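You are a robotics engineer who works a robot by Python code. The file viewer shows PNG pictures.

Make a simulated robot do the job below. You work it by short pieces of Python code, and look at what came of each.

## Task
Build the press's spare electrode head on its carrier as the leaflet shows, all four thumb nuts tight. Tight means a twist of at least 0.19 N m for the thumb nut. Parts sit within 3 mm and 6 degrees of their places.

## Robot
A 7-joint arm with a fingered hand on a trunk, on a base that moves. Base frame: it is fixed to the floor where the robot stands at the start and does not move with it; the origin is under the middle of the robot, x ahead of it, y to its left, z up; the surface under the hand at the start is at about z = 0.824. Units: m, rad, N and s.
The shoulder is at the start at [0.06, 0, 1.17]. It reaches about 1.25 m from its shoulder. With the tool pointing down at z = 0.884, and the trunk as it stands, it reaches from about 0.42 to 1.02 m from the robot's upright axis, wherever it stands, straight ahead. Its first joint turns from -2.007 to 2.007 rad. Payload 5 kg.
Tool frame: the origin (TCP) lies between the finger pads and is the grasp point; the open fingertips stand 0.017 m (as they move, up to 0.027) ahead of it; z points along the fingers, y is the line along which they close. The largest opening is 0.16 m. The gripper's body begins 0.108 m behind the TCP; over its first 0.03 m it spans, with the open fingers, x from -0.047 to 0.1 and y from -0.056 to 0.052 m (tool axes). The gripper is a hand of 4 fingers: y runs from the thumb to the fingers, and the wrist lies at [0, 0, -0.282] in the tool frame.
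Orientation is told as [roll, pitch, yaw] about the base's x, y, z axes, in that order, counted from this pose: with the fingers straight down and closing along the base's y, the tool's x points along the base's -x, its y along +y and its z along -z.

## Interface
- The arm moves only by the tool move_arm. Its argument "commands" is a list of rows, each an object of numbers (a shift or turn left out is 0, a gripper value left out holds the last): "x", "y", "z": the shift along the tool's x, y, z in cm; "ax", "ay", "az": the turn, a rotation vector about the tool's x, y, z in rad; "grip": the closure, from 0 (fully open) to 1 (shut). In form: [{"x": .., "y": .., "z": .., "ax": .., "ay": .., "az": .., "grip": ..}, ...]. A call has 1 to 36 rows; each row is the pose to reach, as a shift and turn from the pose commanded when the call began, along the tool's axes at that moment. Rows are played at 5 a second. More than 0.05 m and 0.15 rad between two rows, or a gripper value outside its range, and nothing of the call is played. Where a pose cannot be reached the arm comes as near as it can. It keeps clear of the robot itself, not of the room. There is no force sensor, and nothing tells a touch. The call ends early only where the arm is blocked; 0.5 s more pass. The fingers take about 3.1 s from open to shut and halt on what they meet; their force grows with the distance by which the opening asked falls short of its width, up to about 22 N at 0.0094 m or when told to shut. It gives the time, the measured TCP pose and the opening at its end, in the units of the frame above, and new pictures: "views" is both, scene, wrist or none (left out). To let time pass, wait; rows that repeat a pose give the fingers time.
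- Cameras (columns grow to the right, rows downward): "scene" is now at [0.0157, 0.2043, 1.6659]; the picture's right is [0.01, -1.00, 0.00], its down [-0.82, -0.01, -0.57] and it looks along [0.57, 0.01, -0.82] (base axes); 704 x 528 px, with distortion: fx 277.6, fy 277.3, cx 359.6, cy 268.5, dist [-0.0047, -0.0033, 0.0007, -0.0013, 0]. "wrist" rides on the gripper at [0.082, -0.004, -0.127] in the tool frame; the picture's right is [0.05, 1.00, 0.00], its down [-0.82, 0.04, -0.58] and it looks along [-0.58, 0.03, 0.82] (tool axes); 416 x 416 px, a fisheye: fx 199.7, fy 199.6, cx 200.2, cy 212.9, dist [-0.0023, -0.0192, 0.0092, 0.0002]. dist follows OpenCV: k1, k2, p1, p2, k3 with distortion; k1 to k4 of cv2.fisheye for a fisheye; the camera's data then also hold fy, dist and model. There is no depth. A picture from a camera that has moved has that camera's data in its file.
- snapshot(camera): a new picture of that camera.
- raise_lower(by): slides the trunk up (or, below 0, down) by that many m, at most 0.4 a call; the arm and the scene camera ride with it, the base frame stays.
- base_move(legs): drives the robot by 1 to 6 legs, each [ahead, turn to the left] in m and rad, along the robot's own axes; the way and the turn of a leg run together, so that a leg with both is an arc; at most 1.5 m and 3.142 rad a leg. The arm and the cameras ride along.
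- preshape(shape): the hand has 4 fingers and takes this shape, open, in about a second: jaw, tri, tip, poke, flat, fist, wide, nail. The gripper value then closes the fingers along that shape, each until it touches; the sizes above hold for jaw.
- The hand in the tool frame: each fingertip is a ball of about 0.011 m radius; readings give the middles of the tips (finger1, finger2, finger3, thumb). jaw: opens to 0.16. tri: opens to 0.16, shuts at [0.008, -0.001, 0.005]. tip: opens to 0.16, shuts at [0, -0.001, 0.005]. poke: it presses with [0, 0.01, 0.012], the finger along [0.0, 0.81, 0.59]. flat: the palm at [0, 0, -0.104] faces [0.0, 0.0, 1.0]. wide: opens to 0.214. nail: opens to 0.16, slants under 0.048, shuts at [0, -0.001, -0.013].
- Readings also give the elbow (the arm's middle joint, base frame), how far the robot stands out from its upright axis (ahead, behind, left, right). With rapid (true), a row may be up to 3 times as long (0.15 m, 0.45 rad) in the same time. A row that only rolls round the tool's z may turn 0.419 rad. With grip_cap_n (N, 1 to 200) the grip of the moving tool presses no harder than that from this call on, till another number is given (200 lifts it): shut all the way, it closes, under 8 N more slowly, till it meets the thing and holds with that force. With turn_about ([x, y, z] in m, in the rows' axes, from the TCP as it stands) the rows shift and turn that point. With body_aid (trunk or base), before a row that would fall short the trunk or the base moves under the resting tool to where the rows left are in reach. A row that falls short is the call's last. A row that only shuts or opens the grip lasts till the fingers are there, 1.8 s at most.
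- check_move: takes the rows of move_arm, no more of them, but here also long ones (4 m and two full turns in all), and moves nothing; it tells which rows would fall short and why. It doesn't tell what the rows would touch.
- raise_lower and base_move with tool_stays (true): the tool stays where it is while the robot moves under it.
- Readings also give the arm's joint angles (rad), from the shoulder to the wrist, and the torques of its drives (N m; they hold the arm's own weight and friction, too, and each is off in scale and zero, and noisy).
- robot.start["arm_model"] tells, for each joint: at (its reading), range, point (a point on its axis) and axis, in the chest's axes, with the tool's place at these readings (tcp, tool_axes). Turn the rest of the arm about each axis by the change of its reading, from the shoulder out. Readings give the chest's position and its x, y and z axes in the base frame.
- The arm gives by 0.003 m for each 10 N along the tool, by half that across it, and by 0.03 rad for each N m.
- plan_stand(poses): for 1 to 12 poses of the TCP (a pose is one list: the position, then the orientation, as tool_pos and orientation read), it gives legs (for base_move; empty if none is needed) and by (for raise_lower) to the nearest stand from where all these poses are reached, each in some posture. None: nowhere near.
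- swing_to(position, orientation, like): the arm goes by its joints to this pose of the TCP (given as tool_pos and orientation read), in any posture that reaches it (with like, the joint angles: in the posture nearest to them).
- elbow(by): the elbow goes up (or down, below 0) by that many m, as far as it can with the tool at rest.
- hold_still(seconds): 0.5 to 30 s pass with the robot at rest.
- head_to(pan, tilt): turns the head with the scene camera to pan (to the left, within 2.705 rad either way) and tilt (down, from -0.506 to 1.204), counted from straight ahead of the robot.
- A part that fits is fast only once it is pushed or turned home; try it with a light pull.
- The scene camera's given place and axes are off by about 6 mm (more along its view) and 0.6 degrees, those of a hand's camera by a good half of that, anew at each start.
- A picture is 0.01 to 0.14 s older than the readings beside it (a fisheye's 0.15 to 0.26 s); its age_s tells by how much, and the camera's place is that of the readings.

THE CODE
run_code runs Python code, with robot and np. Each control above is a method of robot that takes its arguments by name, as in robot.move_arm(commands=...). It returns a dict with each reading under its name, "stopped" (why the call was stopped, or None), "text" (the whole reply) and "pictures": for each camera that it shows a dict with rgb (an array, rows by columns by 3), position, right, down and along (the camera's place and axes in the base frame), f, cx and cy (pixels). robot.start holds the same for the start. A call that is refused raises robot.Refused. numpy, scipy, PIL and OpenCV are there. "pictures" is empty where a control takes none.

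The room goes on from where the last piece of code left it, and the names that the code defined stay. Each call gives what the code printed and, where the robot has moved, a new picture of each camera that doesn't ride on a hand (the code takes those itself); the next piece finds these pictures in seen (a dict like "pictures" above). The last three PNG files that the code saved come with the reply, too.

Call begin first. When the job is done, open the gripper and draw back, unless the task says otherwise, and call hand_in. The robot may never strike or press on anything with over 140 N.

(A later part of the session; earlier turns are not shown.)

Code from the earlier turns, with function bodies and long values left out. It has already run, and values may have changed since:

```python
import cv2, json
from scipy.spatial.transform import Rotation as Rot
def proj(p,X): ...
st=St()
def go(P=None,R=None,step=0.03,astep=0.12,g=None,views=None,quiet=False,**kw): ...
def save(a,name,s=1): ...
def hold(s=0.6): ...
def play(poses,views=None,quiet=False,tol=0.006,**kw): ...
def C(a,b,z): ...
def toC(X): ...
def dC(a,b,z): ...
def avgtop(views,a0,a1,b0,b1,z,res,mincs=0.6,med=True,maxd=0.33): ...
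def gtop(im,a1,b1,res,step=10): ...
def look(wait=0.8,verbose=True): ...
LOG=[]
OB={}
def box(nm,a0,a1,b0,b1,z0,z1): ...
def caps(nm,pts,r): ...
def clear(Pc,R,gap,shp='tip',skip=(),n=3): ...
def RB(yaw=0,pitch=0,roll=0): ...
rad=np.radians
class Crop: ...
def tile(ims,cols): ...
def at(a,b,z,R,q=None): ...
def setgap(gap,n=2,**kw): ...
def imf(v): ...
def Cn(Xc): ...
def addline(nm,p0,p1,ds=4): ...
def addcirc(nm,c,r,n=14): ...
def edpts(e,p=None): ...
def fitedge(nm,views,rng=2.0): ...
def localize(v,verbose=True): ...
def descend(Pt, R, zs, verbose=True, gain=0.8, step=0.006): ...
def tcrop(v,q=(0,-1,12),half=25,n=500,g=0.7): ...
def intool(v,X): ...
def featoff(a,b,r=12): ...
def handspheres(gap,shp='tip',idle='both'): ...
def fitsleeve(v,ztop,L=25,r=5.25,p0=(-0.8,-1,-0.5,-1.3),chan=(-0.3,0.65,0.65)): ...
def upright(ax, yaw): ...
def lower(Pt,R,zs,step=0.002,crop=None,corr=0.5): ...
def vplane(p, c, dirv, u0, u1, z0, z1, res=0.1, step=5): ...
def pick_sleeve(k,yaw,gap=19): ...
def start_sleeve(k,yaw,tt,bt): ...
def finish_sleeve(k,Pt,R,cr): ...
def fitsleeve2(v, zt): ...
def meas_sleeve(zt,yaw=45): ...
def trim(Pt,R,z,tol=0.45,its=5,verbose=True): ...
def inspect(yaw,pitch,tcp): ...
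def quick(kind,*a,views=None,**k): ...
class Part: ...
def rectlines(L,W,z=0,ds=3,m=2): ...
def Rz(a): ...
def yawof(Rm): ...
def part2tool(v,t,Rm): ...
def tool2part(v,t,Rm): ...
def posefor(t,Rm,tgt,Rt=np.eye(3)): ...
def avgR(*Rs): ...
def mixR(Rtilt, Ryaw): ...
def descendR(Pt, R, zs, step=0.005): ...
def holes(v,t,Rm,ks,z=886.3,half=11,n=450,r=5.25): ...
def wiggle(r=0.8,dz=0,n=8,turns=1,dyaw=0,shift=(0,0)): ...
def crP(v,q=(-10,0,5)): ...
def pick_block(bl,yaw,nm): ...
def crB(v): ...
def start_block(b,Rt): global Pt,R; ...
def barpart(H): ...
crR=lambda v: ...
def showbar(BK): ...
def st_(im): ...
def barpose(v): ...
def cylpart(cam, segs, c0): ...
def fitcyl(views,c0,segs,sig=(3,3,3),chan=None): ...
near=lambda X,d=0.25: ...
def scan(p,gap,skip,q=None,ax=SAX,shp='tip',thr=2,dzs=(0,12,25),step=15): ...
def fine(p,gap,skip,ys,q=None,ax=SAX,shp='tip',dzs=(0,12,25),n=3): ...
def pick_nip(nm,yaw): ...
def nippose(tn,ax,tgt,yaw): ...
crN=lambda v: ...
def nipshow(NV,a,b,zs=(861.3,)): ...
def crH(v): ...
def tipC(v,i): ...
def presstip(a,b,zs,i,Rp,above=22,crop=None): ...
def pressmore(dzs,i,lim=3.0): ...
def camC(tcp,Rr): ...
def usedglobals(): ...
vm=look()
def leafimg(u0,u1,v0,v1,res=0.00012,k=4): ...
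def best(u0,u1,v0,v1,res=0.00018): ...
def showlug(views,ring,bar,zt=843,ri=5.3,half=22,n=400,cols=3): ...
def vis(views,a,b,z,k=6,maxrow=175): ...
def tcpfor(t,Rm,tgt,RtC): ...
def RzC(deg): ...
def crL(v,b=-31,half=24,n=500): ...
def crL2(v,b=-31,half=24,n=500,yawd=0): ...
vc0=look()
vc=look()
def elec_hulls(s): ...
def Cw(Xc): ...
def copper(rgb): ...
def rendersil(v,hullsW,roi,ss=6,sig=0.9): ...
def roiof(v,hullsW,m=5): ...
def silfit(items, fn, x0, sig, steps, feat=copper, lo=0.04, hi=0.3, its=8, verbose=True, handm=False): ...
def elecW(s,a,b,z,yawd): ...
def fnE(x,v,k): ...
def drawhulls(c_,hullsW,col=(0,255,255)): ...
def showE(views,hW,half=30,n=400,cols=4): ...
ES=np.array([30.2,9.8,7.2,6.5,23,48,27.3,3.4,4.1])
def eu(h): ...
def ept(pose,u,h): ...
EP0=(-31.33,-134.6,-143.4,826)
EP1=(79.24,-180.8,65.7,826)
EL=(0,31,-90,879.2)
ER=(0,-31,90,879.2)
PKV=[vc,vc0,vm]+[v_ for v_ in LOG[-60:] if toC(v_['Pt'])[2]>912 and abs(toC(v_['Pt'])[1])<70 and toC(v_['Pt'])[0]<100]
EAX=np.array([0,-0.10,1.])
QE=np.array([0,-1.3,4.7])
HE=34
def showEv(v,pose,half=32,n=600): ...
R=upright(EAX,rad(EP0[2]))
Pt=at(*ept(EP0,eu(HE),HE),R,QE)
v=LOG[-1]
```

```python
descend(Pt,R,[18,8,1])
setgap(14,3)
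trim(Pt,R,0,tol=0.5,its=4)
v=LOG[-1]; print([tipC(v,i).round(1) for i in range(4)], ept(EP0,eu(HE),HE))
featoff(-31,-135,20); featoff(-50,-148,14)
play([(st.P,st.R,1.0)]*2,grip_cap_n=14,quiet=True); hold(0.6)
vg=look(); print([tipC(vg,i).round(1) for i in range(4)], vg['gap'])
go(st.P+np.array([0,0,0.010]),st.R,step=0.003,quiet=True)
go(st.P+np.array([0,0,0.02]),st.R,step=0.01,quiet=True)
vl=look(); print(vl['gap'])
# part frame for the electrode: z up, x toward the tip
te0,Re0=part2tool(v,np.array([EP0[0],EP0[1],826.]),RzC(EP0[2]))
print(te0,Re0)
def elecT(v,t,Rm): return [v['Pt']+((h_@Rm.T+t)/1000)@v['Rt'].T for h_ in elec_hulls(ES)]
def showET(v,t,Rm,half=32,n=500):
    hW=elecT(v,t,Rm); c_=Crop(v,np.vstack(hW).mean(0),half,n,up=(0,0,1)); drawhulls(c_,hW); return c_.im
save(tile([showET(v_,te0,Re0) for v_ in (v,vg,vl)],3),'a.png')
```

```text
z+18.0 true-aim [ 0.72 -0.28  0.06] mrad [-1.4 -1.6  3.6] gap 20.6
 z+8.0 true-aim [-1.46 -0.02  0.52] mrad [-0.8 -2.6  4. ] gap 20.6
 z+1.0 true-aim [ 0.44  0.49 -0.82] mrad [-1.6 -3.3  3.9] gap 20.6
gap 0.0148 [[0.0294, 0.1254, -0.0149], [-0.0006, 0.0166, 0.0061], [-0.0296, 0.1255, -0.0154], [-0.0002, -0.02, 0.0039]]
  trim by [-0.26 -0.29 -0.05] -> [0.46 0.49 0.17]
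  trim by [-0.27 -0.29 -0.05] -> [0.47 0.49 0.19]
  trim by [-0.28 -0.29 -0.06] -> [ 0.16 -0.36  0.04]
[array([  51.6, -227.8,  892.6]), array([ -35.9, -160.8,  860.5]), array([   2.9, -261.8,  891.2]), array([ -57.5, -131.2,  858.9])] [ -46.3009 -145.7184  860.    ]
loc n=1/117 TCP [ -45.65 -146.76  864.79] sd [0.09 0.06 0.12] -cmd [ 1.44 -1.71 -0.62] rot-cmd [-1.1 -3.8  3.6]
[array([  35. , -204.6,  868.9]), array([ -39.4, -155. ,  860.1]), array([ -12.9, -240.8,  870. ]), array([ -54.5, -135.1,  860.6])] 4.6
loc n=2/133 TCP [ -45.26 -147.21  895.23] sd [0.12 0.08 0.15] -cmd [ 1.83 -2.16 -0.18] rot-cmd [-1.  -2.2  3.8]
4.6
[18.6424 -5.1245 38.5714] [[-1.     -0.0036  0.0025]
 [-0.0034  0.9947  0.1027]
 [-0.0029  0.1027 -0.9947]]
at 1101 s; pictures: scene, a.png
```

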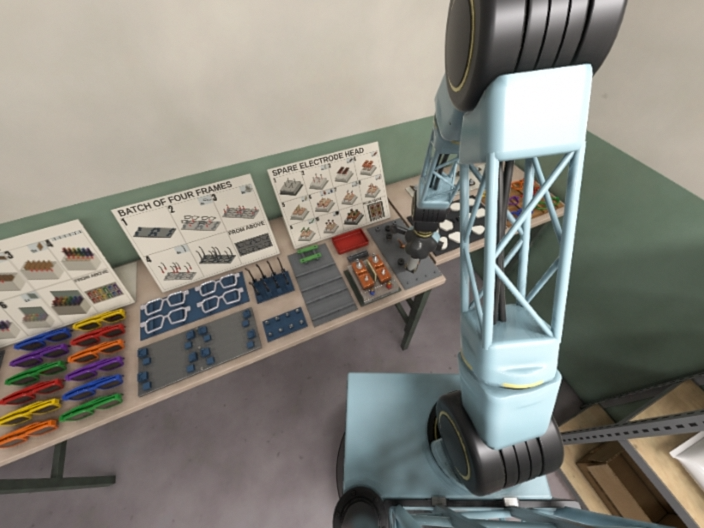

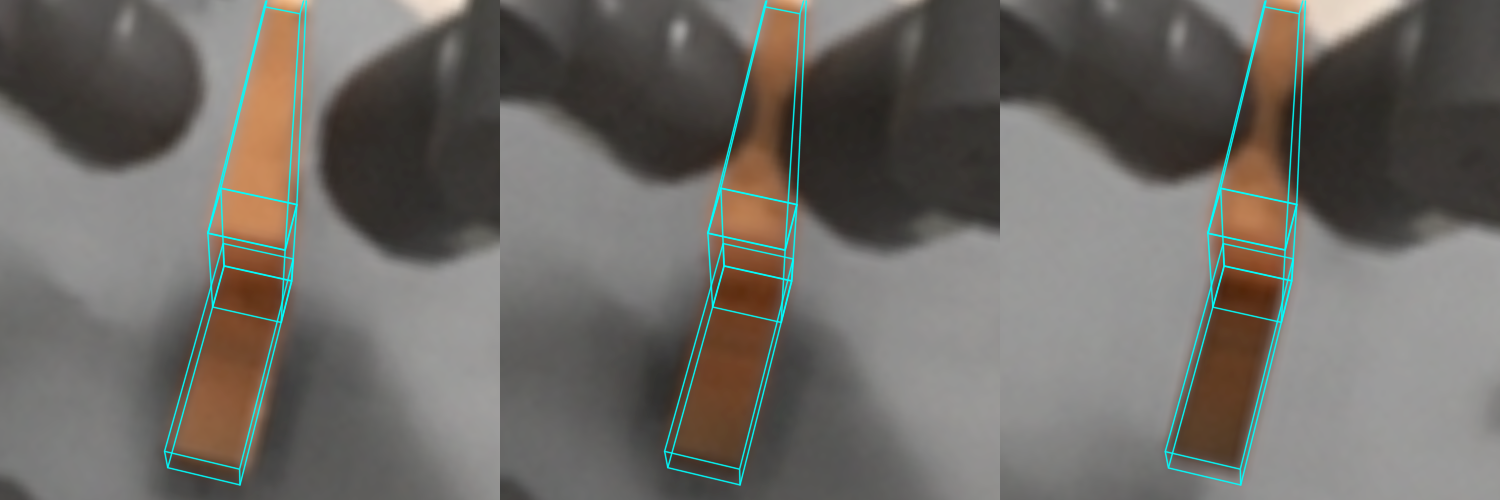

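```python
def nofingers(v,r=13.5):
    m_=np.ones((416,416),np.uint8)
    for i in (1,3):
        X_=v['Pt']+v['Rt']@np.array(v['tips'][i]); uv_=proj(v,X_[None])[0]
        rp=r/1000/np.linalg.norm(X_-np.array(v['position']))*200
        cv2.circle(m_,(int(round(uv_[0])),int(round(uv_[1]))),int(round(rp)),0,-1)
    return m_>0
def fitE(views,t0,Rm0,sig=(1,1,1,40,60,40),verbose=True):
    piv=np.array([0,-1.3,4.7])
    def pose(x):
        Rd=Rot.from_rotvec(x[3:]/1000).as_matrix(); return piv+Rd@(t0-piv)+x[:3],Rd@Rm0
    x=silfit([(v_,0) for v_ in views],lambda x,v_,k:elecT(v_,*pose(x)),np.zeros(6),sig,[0.3,0.3,0.3,10,10,10],handm=nofingers,verbose=verbose)
    return pose(x)
xref=fitE([v],te0,Re0)
go(st.P+np.array([0,0,0.01]),st.R,quiet=True)
go(C(-30,-170,915),upright(EAX,rad(-170)),quiet=True)
vl2=look()
te,Re=fitE([vl,vl2],te0,Re0)
print(te,Re)
save(tile([showET(v_,te,Re,half=36,n=600) for v_ in (vl,vl2)],2),'a.png')
```

```text
x [  0.08  -0.04  -0.66   8.22 -10.56   3.36] 
sd [ 0.49  0.06  0.69  5.72 14.17  7.89] rms 0.102 its 5
loc n=1/143 TCP [ -29.64 -172.54  913.72] sd [0.13 0.11 0.2 ] -cmd [ 0.36 -2.54 -1.28] rot-cmd [ 0.8 -1.2  0.8]
x [ -0.58  -0.17   1.34 -32.61 -68.79 -36.56] 
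sd [ 0.42  0.08  0.67  4.86 12.02  6.36] rms 0.114 its 8
[15.555  -4.7989 41.2257] [[-0.9969  0.0268  0.0741]
 [ 0.0319  0.9971  0.0688]
 [-0.0721  0.071  -0.9949]]
at 1104 s; pictures: scene, a.png
```

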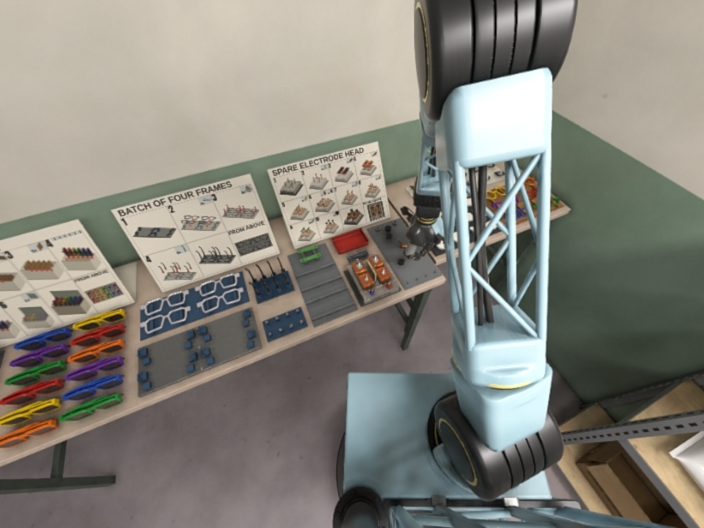

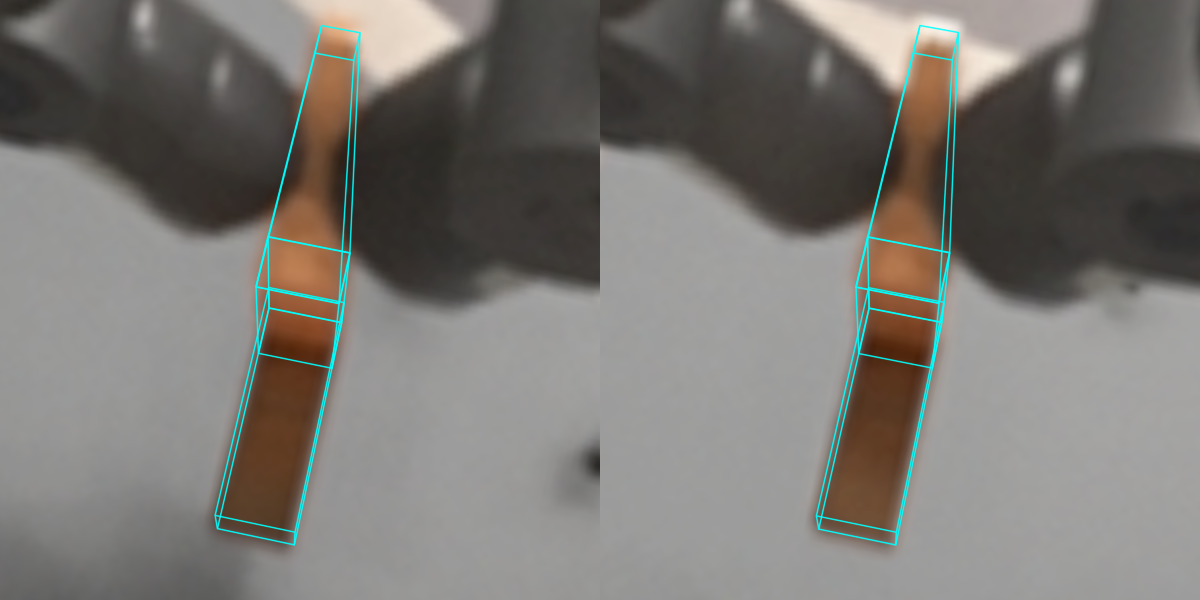

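```python
te,Re=fitE([vl,vl2],te0,Re0,sig=(0.5,1,0.35,40,30,40))
print(te)
OB.pop('e0'); OB.pop('e0t')
ERp=(-0.4,-31.6,90,879.3)
Pt,R=tcpfor(te,Re,(ERp[0],ERp[1],ERp[3]),RzC(90))
print(toC(Pt), [clear(toC(Pt)+np.array([0,0,z_]),R,4,'tip',n=3) for z_ in (0,10)])
go(C(-25,-160,985),upright(EAX,rad(-200)),quiet=True)
go(C(-5,-60,985),upright(EAX,rad(-245)),quiet=True)
go(Pt+np.array([0,0,0.05]),R,quiet=True)
print(np.round(st.r['joint angles'],2))
descend(Pt,R,[34,20,10])
def showEP(v,pk,half=24,n=600,draw=True):
    c_=Crop(v,C(pk[0],pk[1],886),half,n,up=(0,0,1))
    if draw:
        drawhulls(c_,elecT(v,te,Re)[:1])
        c_.line(np.array([C(pk[0]+x_,pk[1]+y_,883.2) for x_,y_ in [(-6.2,-16.5),(-6.2,16.5),(6.2,16.5),(6.2,-16.5)]]),col=(255,255,0),closed=True)
    return c_.im
save(tile([showEP(LOG[-3],ERp),showEP(LOG[-1],ERp),showEP(LOG[-3],ERp,draw=False),showEP(LOG[-1],ERp,draw=False)],2),'a.png')
```

```text
x [ -0.43  -0.14   0.38 -34.64 -64.44 -41.09] 
sd [0.25 0.07 0.29 3.96 7.25 5.66] rms 0.123 its 8
[15.8413 -4.7875 40.1995]
[ -1.8948 -12.9041 918.5185] [[(6.7, 'barrier', 'f0'), (10.0, 'studFR', 'f0'), (10.5, 'studRR', 'th')], [(14.9, 'studFR', 'f0'), (15.3, 'barrier', 'f0'), (15.4, 'studRR', 'th')]]
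[-1.09  0.64 -0.93  2.1   0.61  0.78  2.52]
 z+34.0 true-aim [-0.66 -0.74 -0.38] mrad [-1.3  1.6 -3. ] gap 4.9
 z+20.0 true-aim [ 0.1   0.05 -0.32] mrad [-1.9  2.  -3.3] gap 4.9
 z+10.0 true-aim [ 0.45  0.39 -0.39] mrad [-1.9  2.2 -3.1] gap 4.9
at 1114 s; pictures: scene, a.png
```

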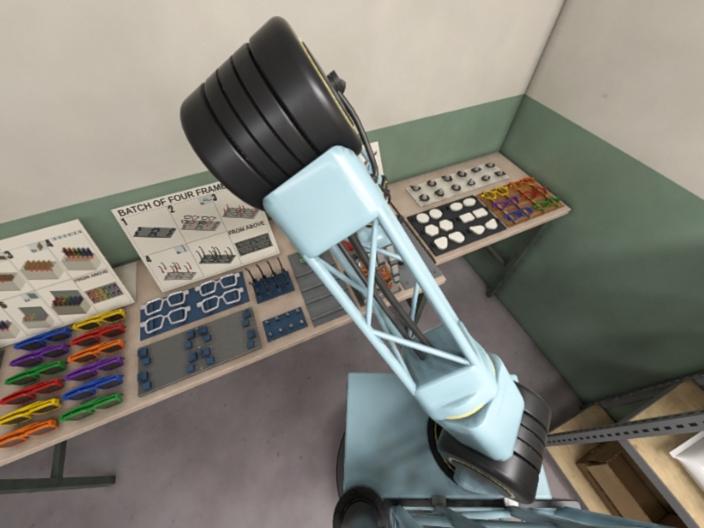

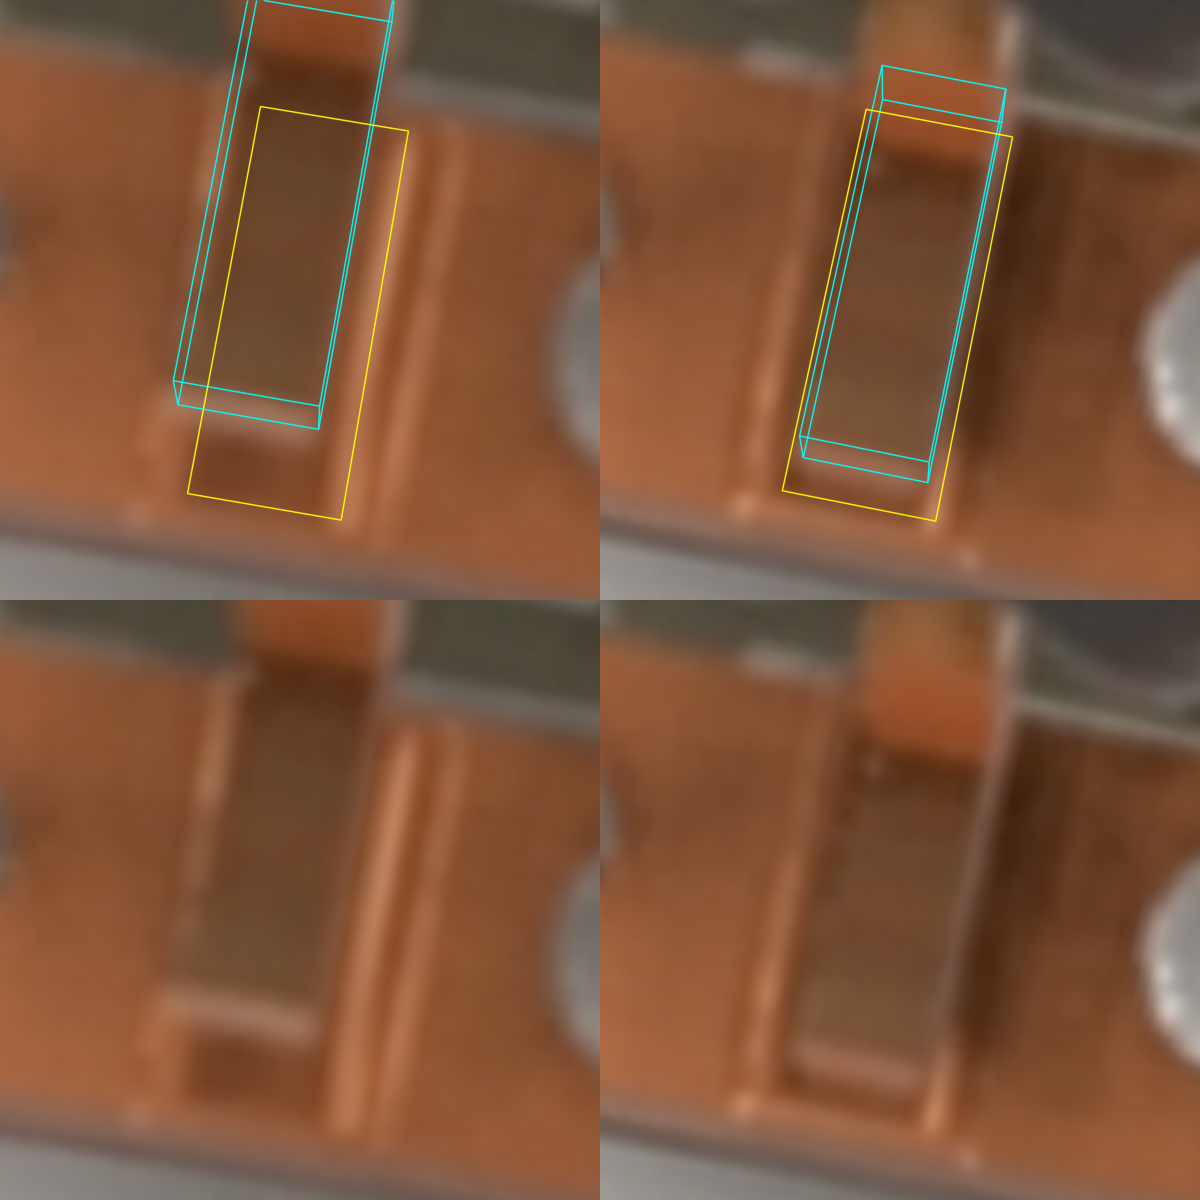

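```python
Pt=Pt+dC(0,0.8,0)
print(np.linalg.norm(dC(0,0.8,0)))
trim(Pt,R,6,tol=0.4,its=4)
va=LOG[-1]
save(tile([showEP(va,ERp),showEP(va,ERp,draw=False)],2),'a.png')
```

```text
0.0008
  trim by [-0.27  0.25 -1.08] -> [ 0.19 -1.23  2.18]
  trim by [-0.12  0.74 -0.65] -> [-0.21  0.49  3.05]
  trim by [ 0.13 -0.29 -0.92] -> [0.07 0.56 1.68]
  trim by [-0.04 -0.34 -0.5 ] -> [-0.2  -0.21  1.52]
at 1118 s; pictures: scene, a.png
```

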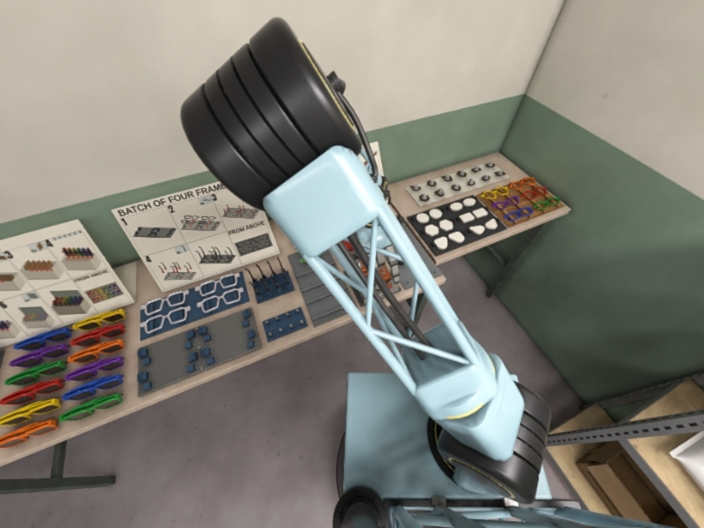

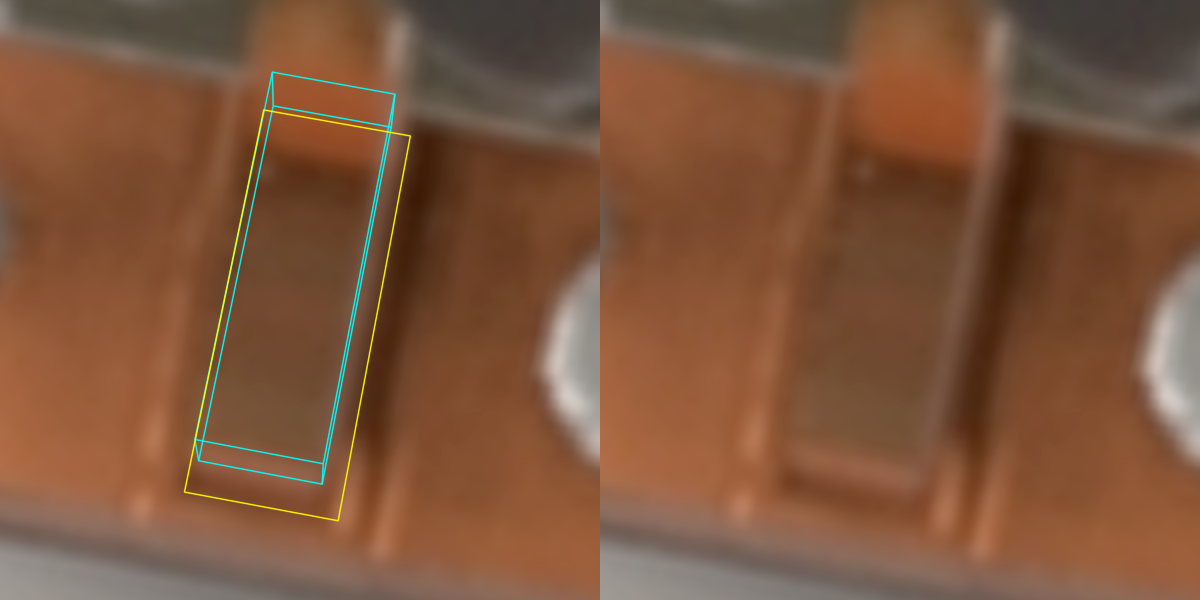

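```python
print(toC(st.P)-toC(Pt))
lower(Pt,R,[5,3.5,2,0.8],corr=0.3)
vb=LOG[-1]
save(tile([showEP(vb,ERp),showEP(vb,ERp,draw=False)],2),'a.png')
```

```text
[-0.0998  2.7911  7.2565]
 cmd z+5.0 true [-0.83  0.53  4.82] dz -0.18 mrad [-2.   1.7 -2.9] gap 4.9 tq [-29.43, -9.2, -0.22]
 cmd z+3.5 true [0.3  0.25 3.59] dz 0.09 mrad [-1.6  2.1 -3. ] gap 4.9 tq [-29.41, -8.83, -0.29]
 cmd z+2.0 true [ 0.04 -0.52  2.26] dz 0.26 mrad [-1.9  1.9 -2.7] gap 4.9 tq [-29.71, -8.95, -0.21]
 cmd z+0.8 true [ 0.02 -0.3   1.1 ] dz 0.30 mrad [-2.3  1.7 -2.9] gap 4.9 tq [-29.54, -9.65, -0.38]
at 1123 s; pictures: scene, a.png
```

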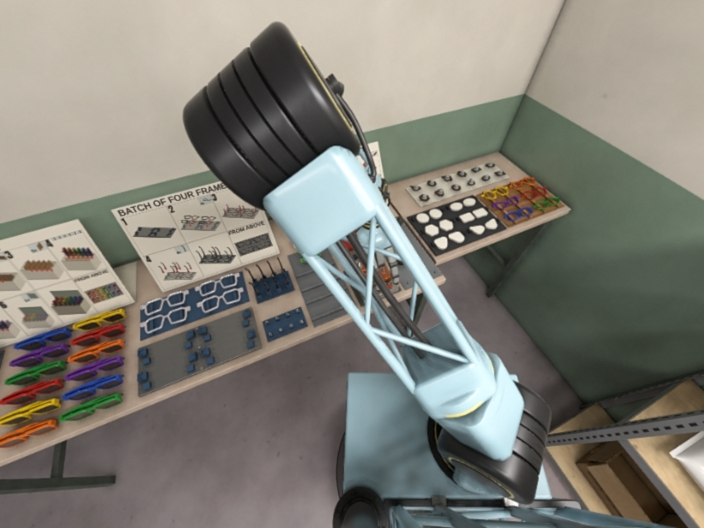

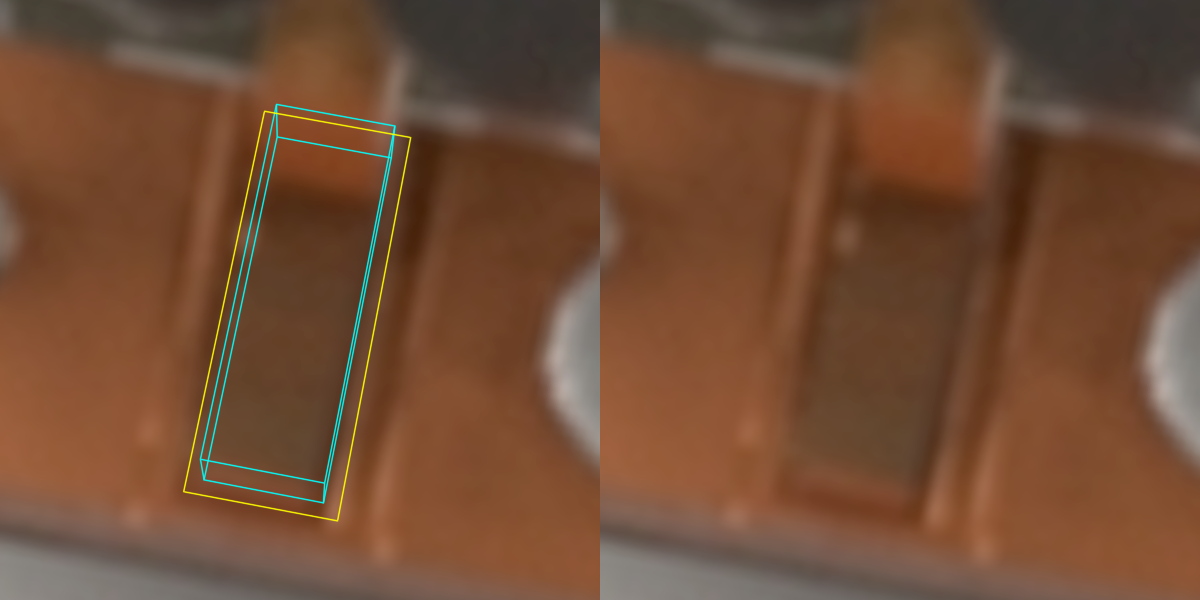

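```python
lower(Pt,R,[-0.4,-1.6,-2.8],corr=0.0)
vb=LOG[-1]
save(tile([showEP(vb,ERp),showET(vb,te,Re,half=36,n=600)],2),'a.png')
```

```text
cmd z-0.4 true [ 0.2  -0.14 -0.25] dz 0.15 mrad [-2.8  2.2 -2.9] gap 4.9 tq [-29.84, -8.51, -0.41]
 cmd z-1.6 true [ 0.31 -0.03 -1.34] dz 0.26 mrad [-2.2  2.6 -2.7] gap 4.9 tq [-29.96, -8.91, -0.32]
 cmd z-2.8 true [-0.37  0.15 -1.72] dz 1.08 mrad [-2.   1.8 -2.9] gap 5.0 tq [-28.35, -7.79, -0.33]
at 1126 s; pictures: scene, a.png
```

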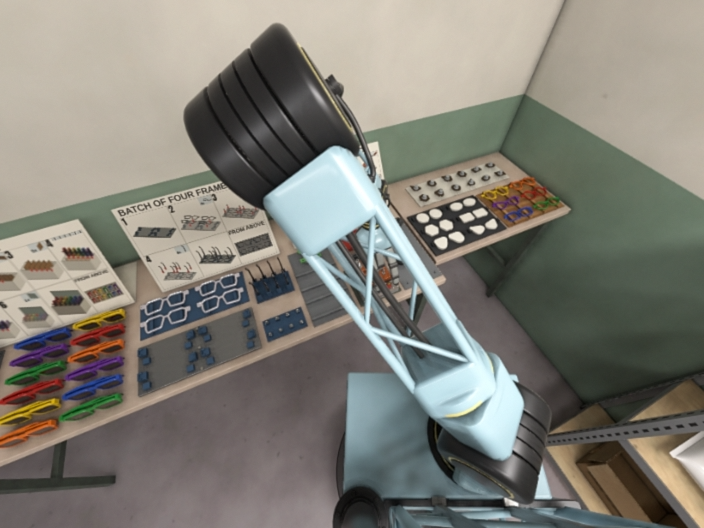

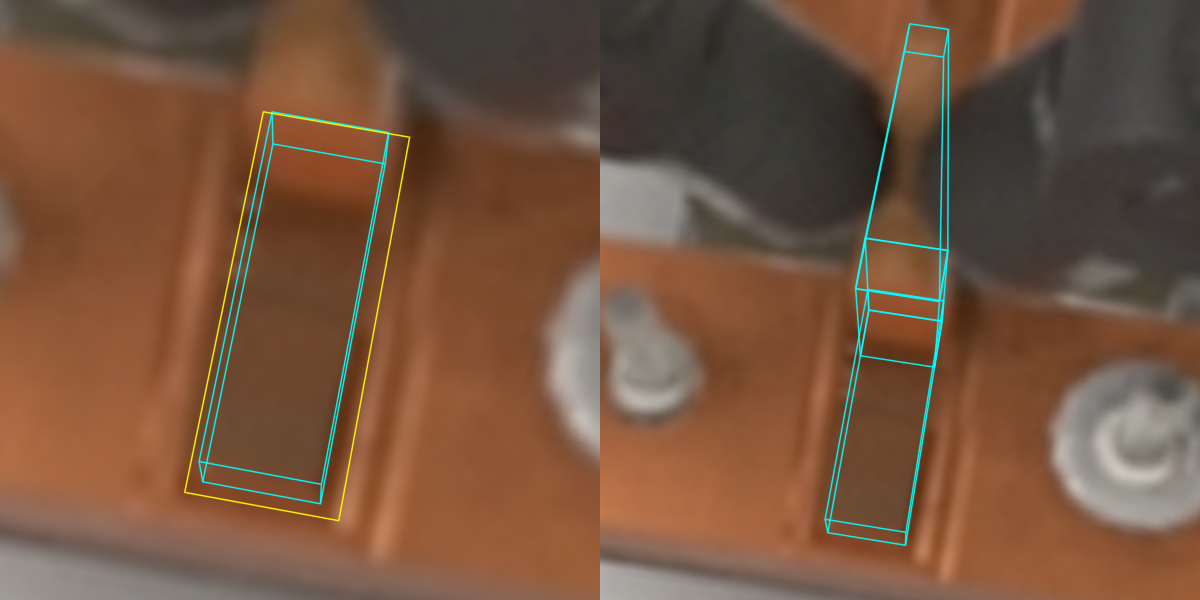

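```python
go(st.P+np.array([0,0,0.0007]),st.R,quiet=True)
setgap(16,3)
va=look()
go(st.P+np.array([0,0,0.015]),st.R,step=0.005,quiet=True)
go(st.P+np.array([0,0,0.03]),st.R,step=0.012,quiet=True)
vb=look()
go(C(10,-40,985),RB(rad(-180)),quiet=True)
go(C(20,-60,975),RB(rad(-90)),quiet=True); vd=look()
go(C(20,-40,975),RB(rad(0)),quiet=True); ve=look()
save(tile([showEv(v_,(-0.4,-31.2,90,879.0),half=36,n=500) for v_ in (va,vb,vd,ve)],2),'a.png')
```

```text
gap 0.0174 [[0.0296, 0.1228, -0.0132], [0.0, 0.0183, 0.0062], [-0.0303, 0.1186, -0.0099], [0.0005, -0.0199, 0.003]]
loc n=10/238 TCP [ -2.1  -11.79 916.65] sd [0.09 0.08 0.12] -cmd [-0.31 -2.46  0.23] rot-cmd [-2.2  2.3 -3. ]
loc n=19/276 TCP [ -1.91 -11.69 960.34] sd [0.1  0.1  0.13] -cmd [-0.12 -2.36 -1.08] rot-cmd [-1.7  1.9 -3. ]
loc n=12/256 TCP [ 21.85 -62.03 973.69] sd [0.13 0.13 0.12] -cmd [ 1.85 -2.03 -1.31] rot-cmd [ 0.9  4.  -1.6]
loc n=14/266 TCP [ 20.04 -41.02 974.21] sd [0.13 0.12 0.13] -cmd [ 0.04 -1.02 -0.79] rot-cmd [-2.   3.1  2.3]
at 1143 s; pictures: scene, a.png
```

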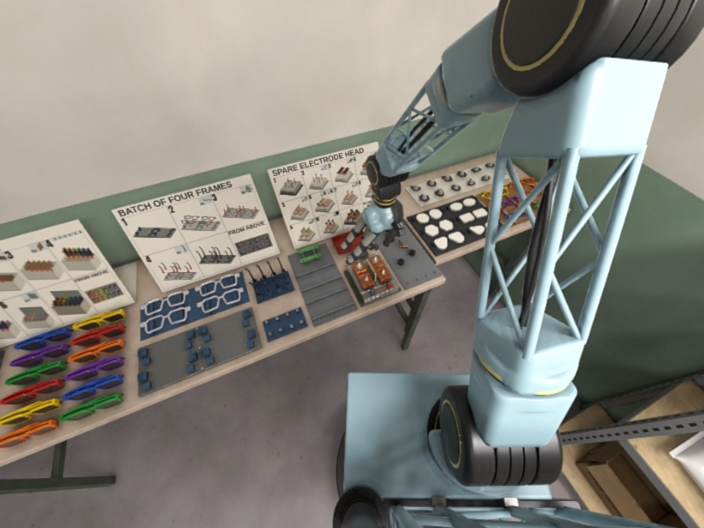

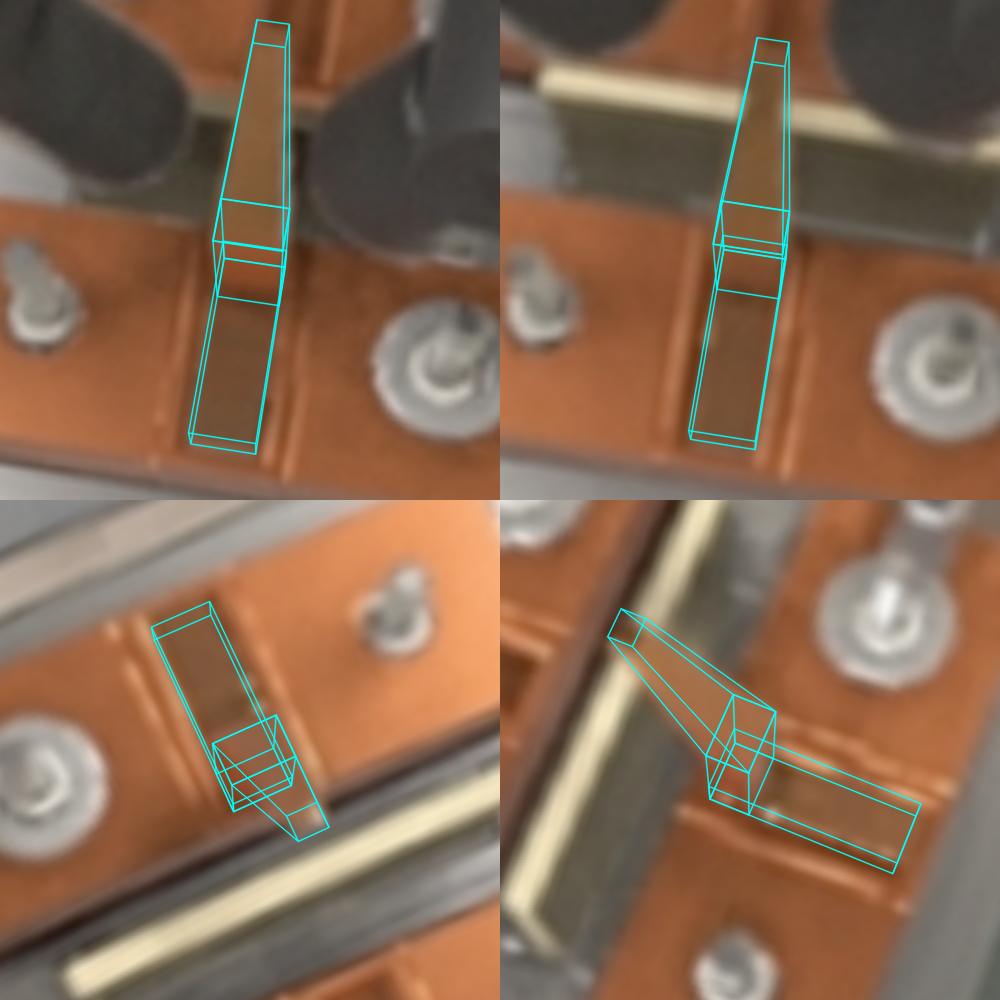

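```python
def addE(nm,pose):
    caps(nm+'p',[ept(pose,11.8,3),ept(pose,11.8,23)],5.5)
    caps(nm+'t',[ept(pose,11.8,23),ept(pose,19,35)],4.8)
    caps(nm+'u',[ept(pose,19,35),ept(pose,26.8,46.5)],3.4)
addE('eR',(-0.4,-31.2,90,879.0)); box('eRf',-5.4,4.6,-47,-16,879,886.3); featoff(0,-31,20)
print(OB['eRt'])
setgap(20,3)
R=upright(EAX,rad(EP1[2])); Pt=at(*ept(EP1,eu(HE),HE),R,QE)
print(clear(toC(Pt),R,20,'tip',skip=('e1','e1t'),n=4))
go(C(70,-130,985),RB(rad(40)),quiet=True)
go(Pt+np.array([0,0,0.09]),R,quiet=True)
descend(Pt,R,[50,32])
print(np.round(st.r['joint angles'],2))
v=LOG[-1]; print([tipC(v,i).round(1) for i in range(4)], ept(EP1,eu(HE),HE))
save(tile([showEv(LOG[-2],EP1),showEv(v,EP1)],2),'a.png')
```

```text
('cap', array([[ -0.4, -19.4, 902. ],
       [ -0.4, -12.2, 914. ]]), 4.8)
gap 0.0209 [[0.03, 0.1224, -0.0122], [-0.0001, 0.02, 0.006], [-0.0303, 0.1186, -0.0099], [-0.0003, -0.0218, 0.0044]]
[(16.3, 'nut0', 'j-30'), (20.1, 'carrier', 'j-30'), (20.9, 'nut2', 'th'), (21.1, 'table', 'th')]
 z+50.0 true-aim [-1.27 -1.08 -0.24] mrad [-0.4  2.6 -0.8] gap 21.1
 z+32.0 true-aim [ 0.87 -0.37 -0.34] mrad [0.5 3.5 1. ] gap 21.1
[ 0.27  0.79  0.5   1.75 -0.47  0.83 -2.69]
[array([ -35.2, -141.7,  921.2]), array([  68.4, -155.3,  892.6]), array([ -7.2, -88.2, 918.5]), array([ 106.5, -172.3,  889.8])] [  86.9139 -163.8042  860.    ]
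at 1151 s; pictures: scene, a.png
```

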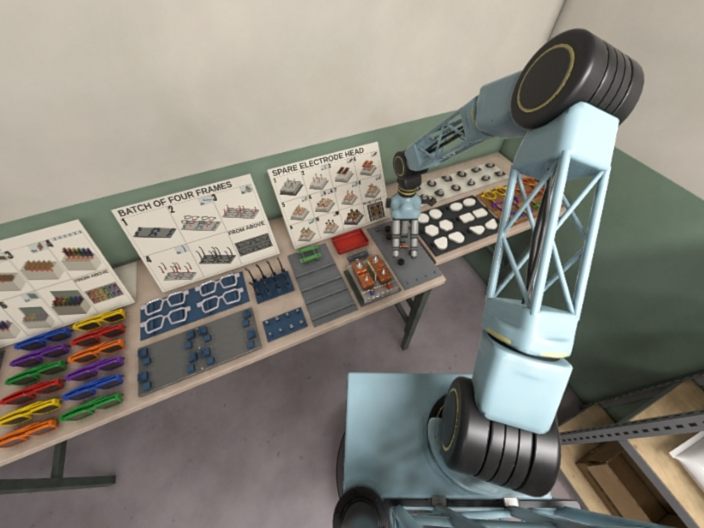

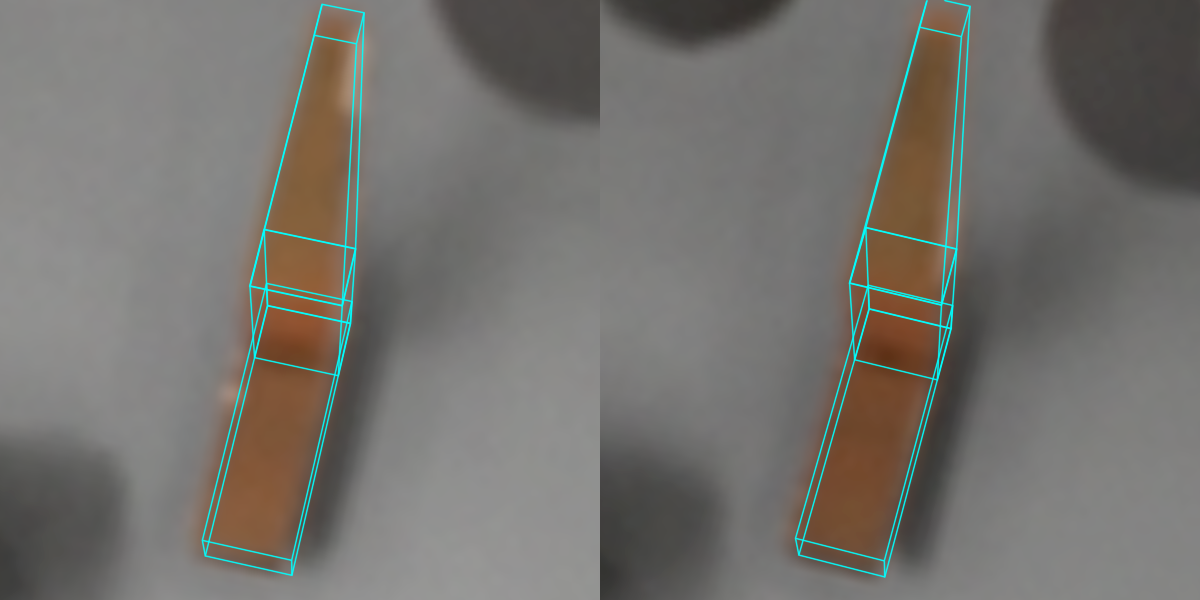

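```python
descend(Pt,R,[18,8,1])
setgap(14,3)
trim(Pt,R,0,tol=0.5,its=4)
v=LOG[-1]; print([tipC(v,i).round(1) for i in range(4)], ept(EP1,eu(HE),HE))
featoff(79,-181,20); featoff(88,-160,14)
te0,Re0=part2tool(v,np.array([EP1[0],EP1[1],826.]),RzC(EP1[2]))
print(te0); xref=fitE([v],te0,Re0,sig=(0.5,1,0.35,40,30,40))
play([(st.P,st.R,1.0)]*2,grip_cap_n=14,quiet=True); hold(0.6)
vg=look(); print([tipC(vg,i).round(1) for i in range(4)], vg['gap'])
go(st.P+np.array([0,0,0.010]),st.R,step=0.003,quiet=True)
go(st.P+np.array([0,0,0.02]),st.R,step=0.01,quiet=True)
vl=look(); print(vl['gap'])
OB.pop('e1'); OB.pop('e1t')
go(st.P+np.array([0,0,0.015]),st.R,quiet=True)
go(C(85,-165,912),upright(EAX,rad(0)),quiet=True)
vl2=look()
te,Re=fitE([vl,vl2],te0,Re0,sig=(0.5,1,0.35,40,30,40))
print(te,Re)
save(tile([showET(v_,te,Re,half=36,n=600) for v_ in (vl,vl2)],2),'a.png')
```

```text
z+18.0 true-aim [-0.5   0.64 -0.84] mrad [0.9 2.8 0.2] gap 21.1
 z+8.0 true-aim [ 0.34  0.15 -0.13] mrad [-0.7  2.2 -0.9] gap 21.1
 z+1.0 true-aim [-0.23 -0.45  0.21] mrad [-0.5  3.  -1.1] gap 21.1
gap 0.0138 [[0.0298, 0.1254, -0.0147], [0.0006, 0.0166, 0.0059], [-0.03, 0.1214, -0.0117], [0.0005, -0.0198, 0.0036]]
  trim by [ 0.14  0.27 -0.36] -> [-0.08 -0.38  1.2 ]
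[array([ -38.4, -140.1,  893.5]), array([  70.2, -157.3,  861.8]), array([-11.2, -87. , 891.5]), array([ 103.5, -172.3,  860.4])] [  86.9139 -163.8042  860.    ]
[18.1868 -4.8642 39.7528]
x [ -0.08   0.24  -0.12  30.52 -16.13  48.42] 
sd [0.25 0.06 0.31 5.76 8.93 7.96] rms 0.083 its 6
loc n=3/88 TCP [  86.08 -163.84  865.3 ] sd [0.13 0.12 0.1 ] -cmd [-0.74 -2.33 -0.5 ] rot-cmd [-0.8  2.8 -1.6]
[array([ -11.8, -152.3,  871.2]), array([  74.7, -158.8,  860.6]), array([ 10.4, -96.9, 871.6]), array([  96.7, -169.4,  859.7])] 2.1
loc n=5/100 TCP [  87.07 -162.48  894.89] sd [0.13 0.11 0.11] -cmd [ 0.25 -0.97 -0.91] rot-cmd [-0.9  3.8 -1.3]
2.3
loc n=5/183 TCP [  84.46 -165.61  911.67] sd [0.12 0.08 0.12] -cmd [-0.54 -0.61 -0.33] rot-cmd [0.9 0.6 3.2]
x [ -1.03   1.31  -0.24 -13.97 -13.67  -9.82] 
sd [0.25 0.07 0.3  4.25 8.58 5.74] rms 0.112 its 7
[16.6399 -3.2346 39.8018] [[-0.9998  0.01    0.0166]
 [ 0.0114  0.996   0.0884]
 [-0.0157  0.0885 -0.996 ]]
at 1167 s; pictures: scene, a.png
```

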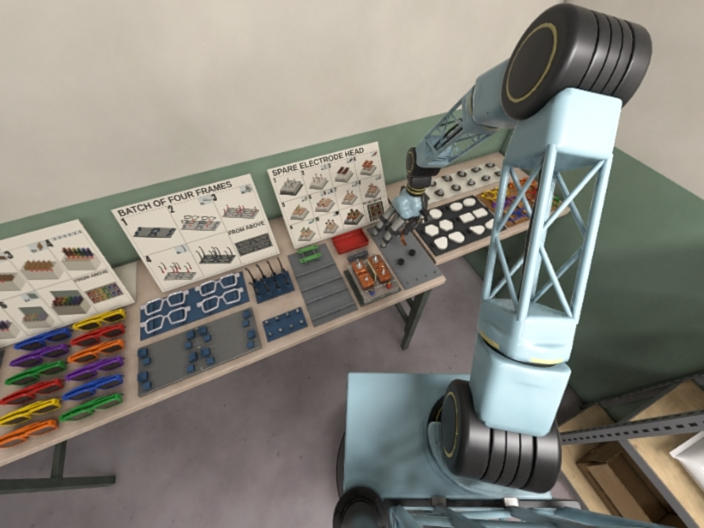

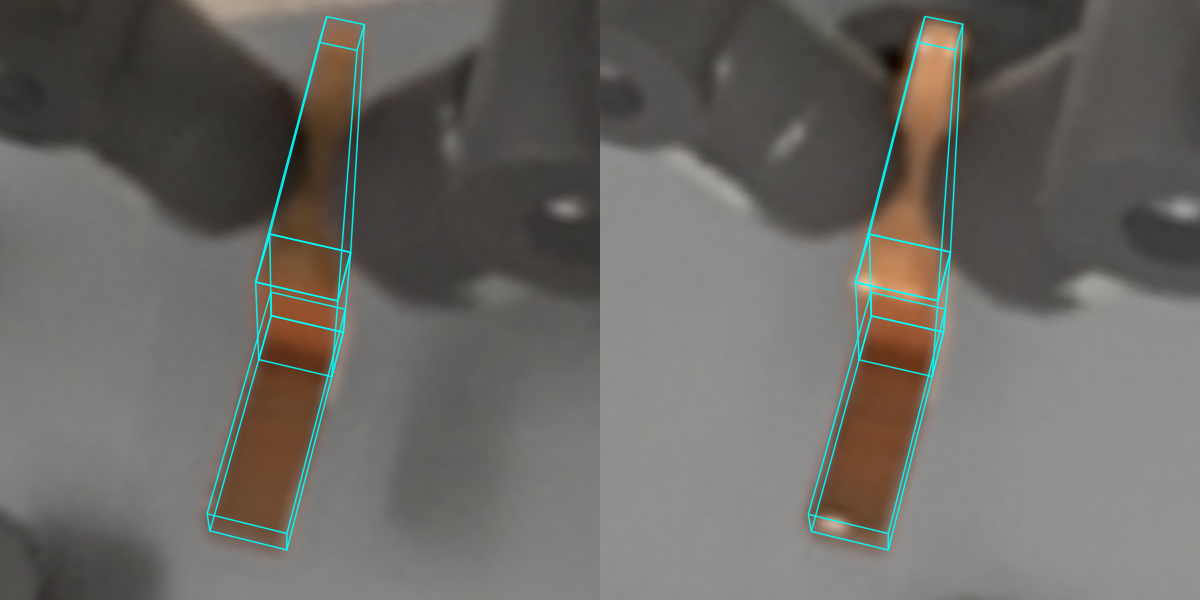

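```python
ELp=(0,32.0,-90,879.0)
Pt,R=tcpfor(te,Re,(ELp[0],ELp[1]-0.5,ELp[3]),RzC(-90))
print(toC(Pt), [clear(toC(Pt)+np.array([0,0,z_]),R,gp_,'tip',n=3) for z_,gp_ in ((0,3),(10,3),(20,3),(0,16),(12,16))])
go(C(85,-165,990),upright(EAX,rad(-20)),quiet=True)
go(C(30,-30,1000),upright(EAX,rad(-70)),quiet=True)
go(Pt+np.array([0,0,0.07]),R,quiet=True)
print(np.round(st.r['joint angles'],2))
descend(Pt,R,[52,34,20,10])
save(tile([showEP(LOG[-3],ELp),showEP(LOG[-1],ELp),showEP(LOG[-3],ELp,draw=False),showEP(LOG[-1],ELp,draw=False)],2),'a.png')
save(tcrop(LOG[-1],(0,-1,10),45,700).im,'b.png')
```

```text
[ -0.4676  14.2023 918.6498] [[(7.3, 'barrier', 'th'), (8.7, 'studFL', 'th'), (10.6, 'studRL', 'f0')], [(7.9, 'eRu', 'f0'), (13.9, 'studFL', 'th'), (14.8, 'eRt', 'f0')], [(9.3, 'eRu', 'f0'), (19.3, 'eRt', 'th'), (21.0, 'studFL', 'th')], [(5.3, 'studFL', 'th'), (6.9, 'barrier', 'th'), (7.7, 'studRL', 'f0')], [(11.8, 'studFL', 'th'), (11.9, 'eRu', 'f0'), (14.4, 'studRL', 'f0')]]
[-0.41  0.34 -0.07  2.2   0.09  0.51 -0.16]
 z+52.0 true-aim [ 2.38 -1.39  0.89] mrad [-2.7  0.5  1.5] gap 2.3
 z+34.0 true-aim [-1.01  0.01 -0.63] mrad [-3.1 -0.5  1. ] gap 2.3
 z+20.0 true-aim [ 0.49  0.08 -0.45] mrad [-2.8 -1.5  1. ] gap 2.3
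 z+10.0 true-aim [-0.59  0.43  0.23] mrad [-2.4 -1.3  1. ] gap 2.3
at 1179 s; pictures: scene, a.png, b.png
```

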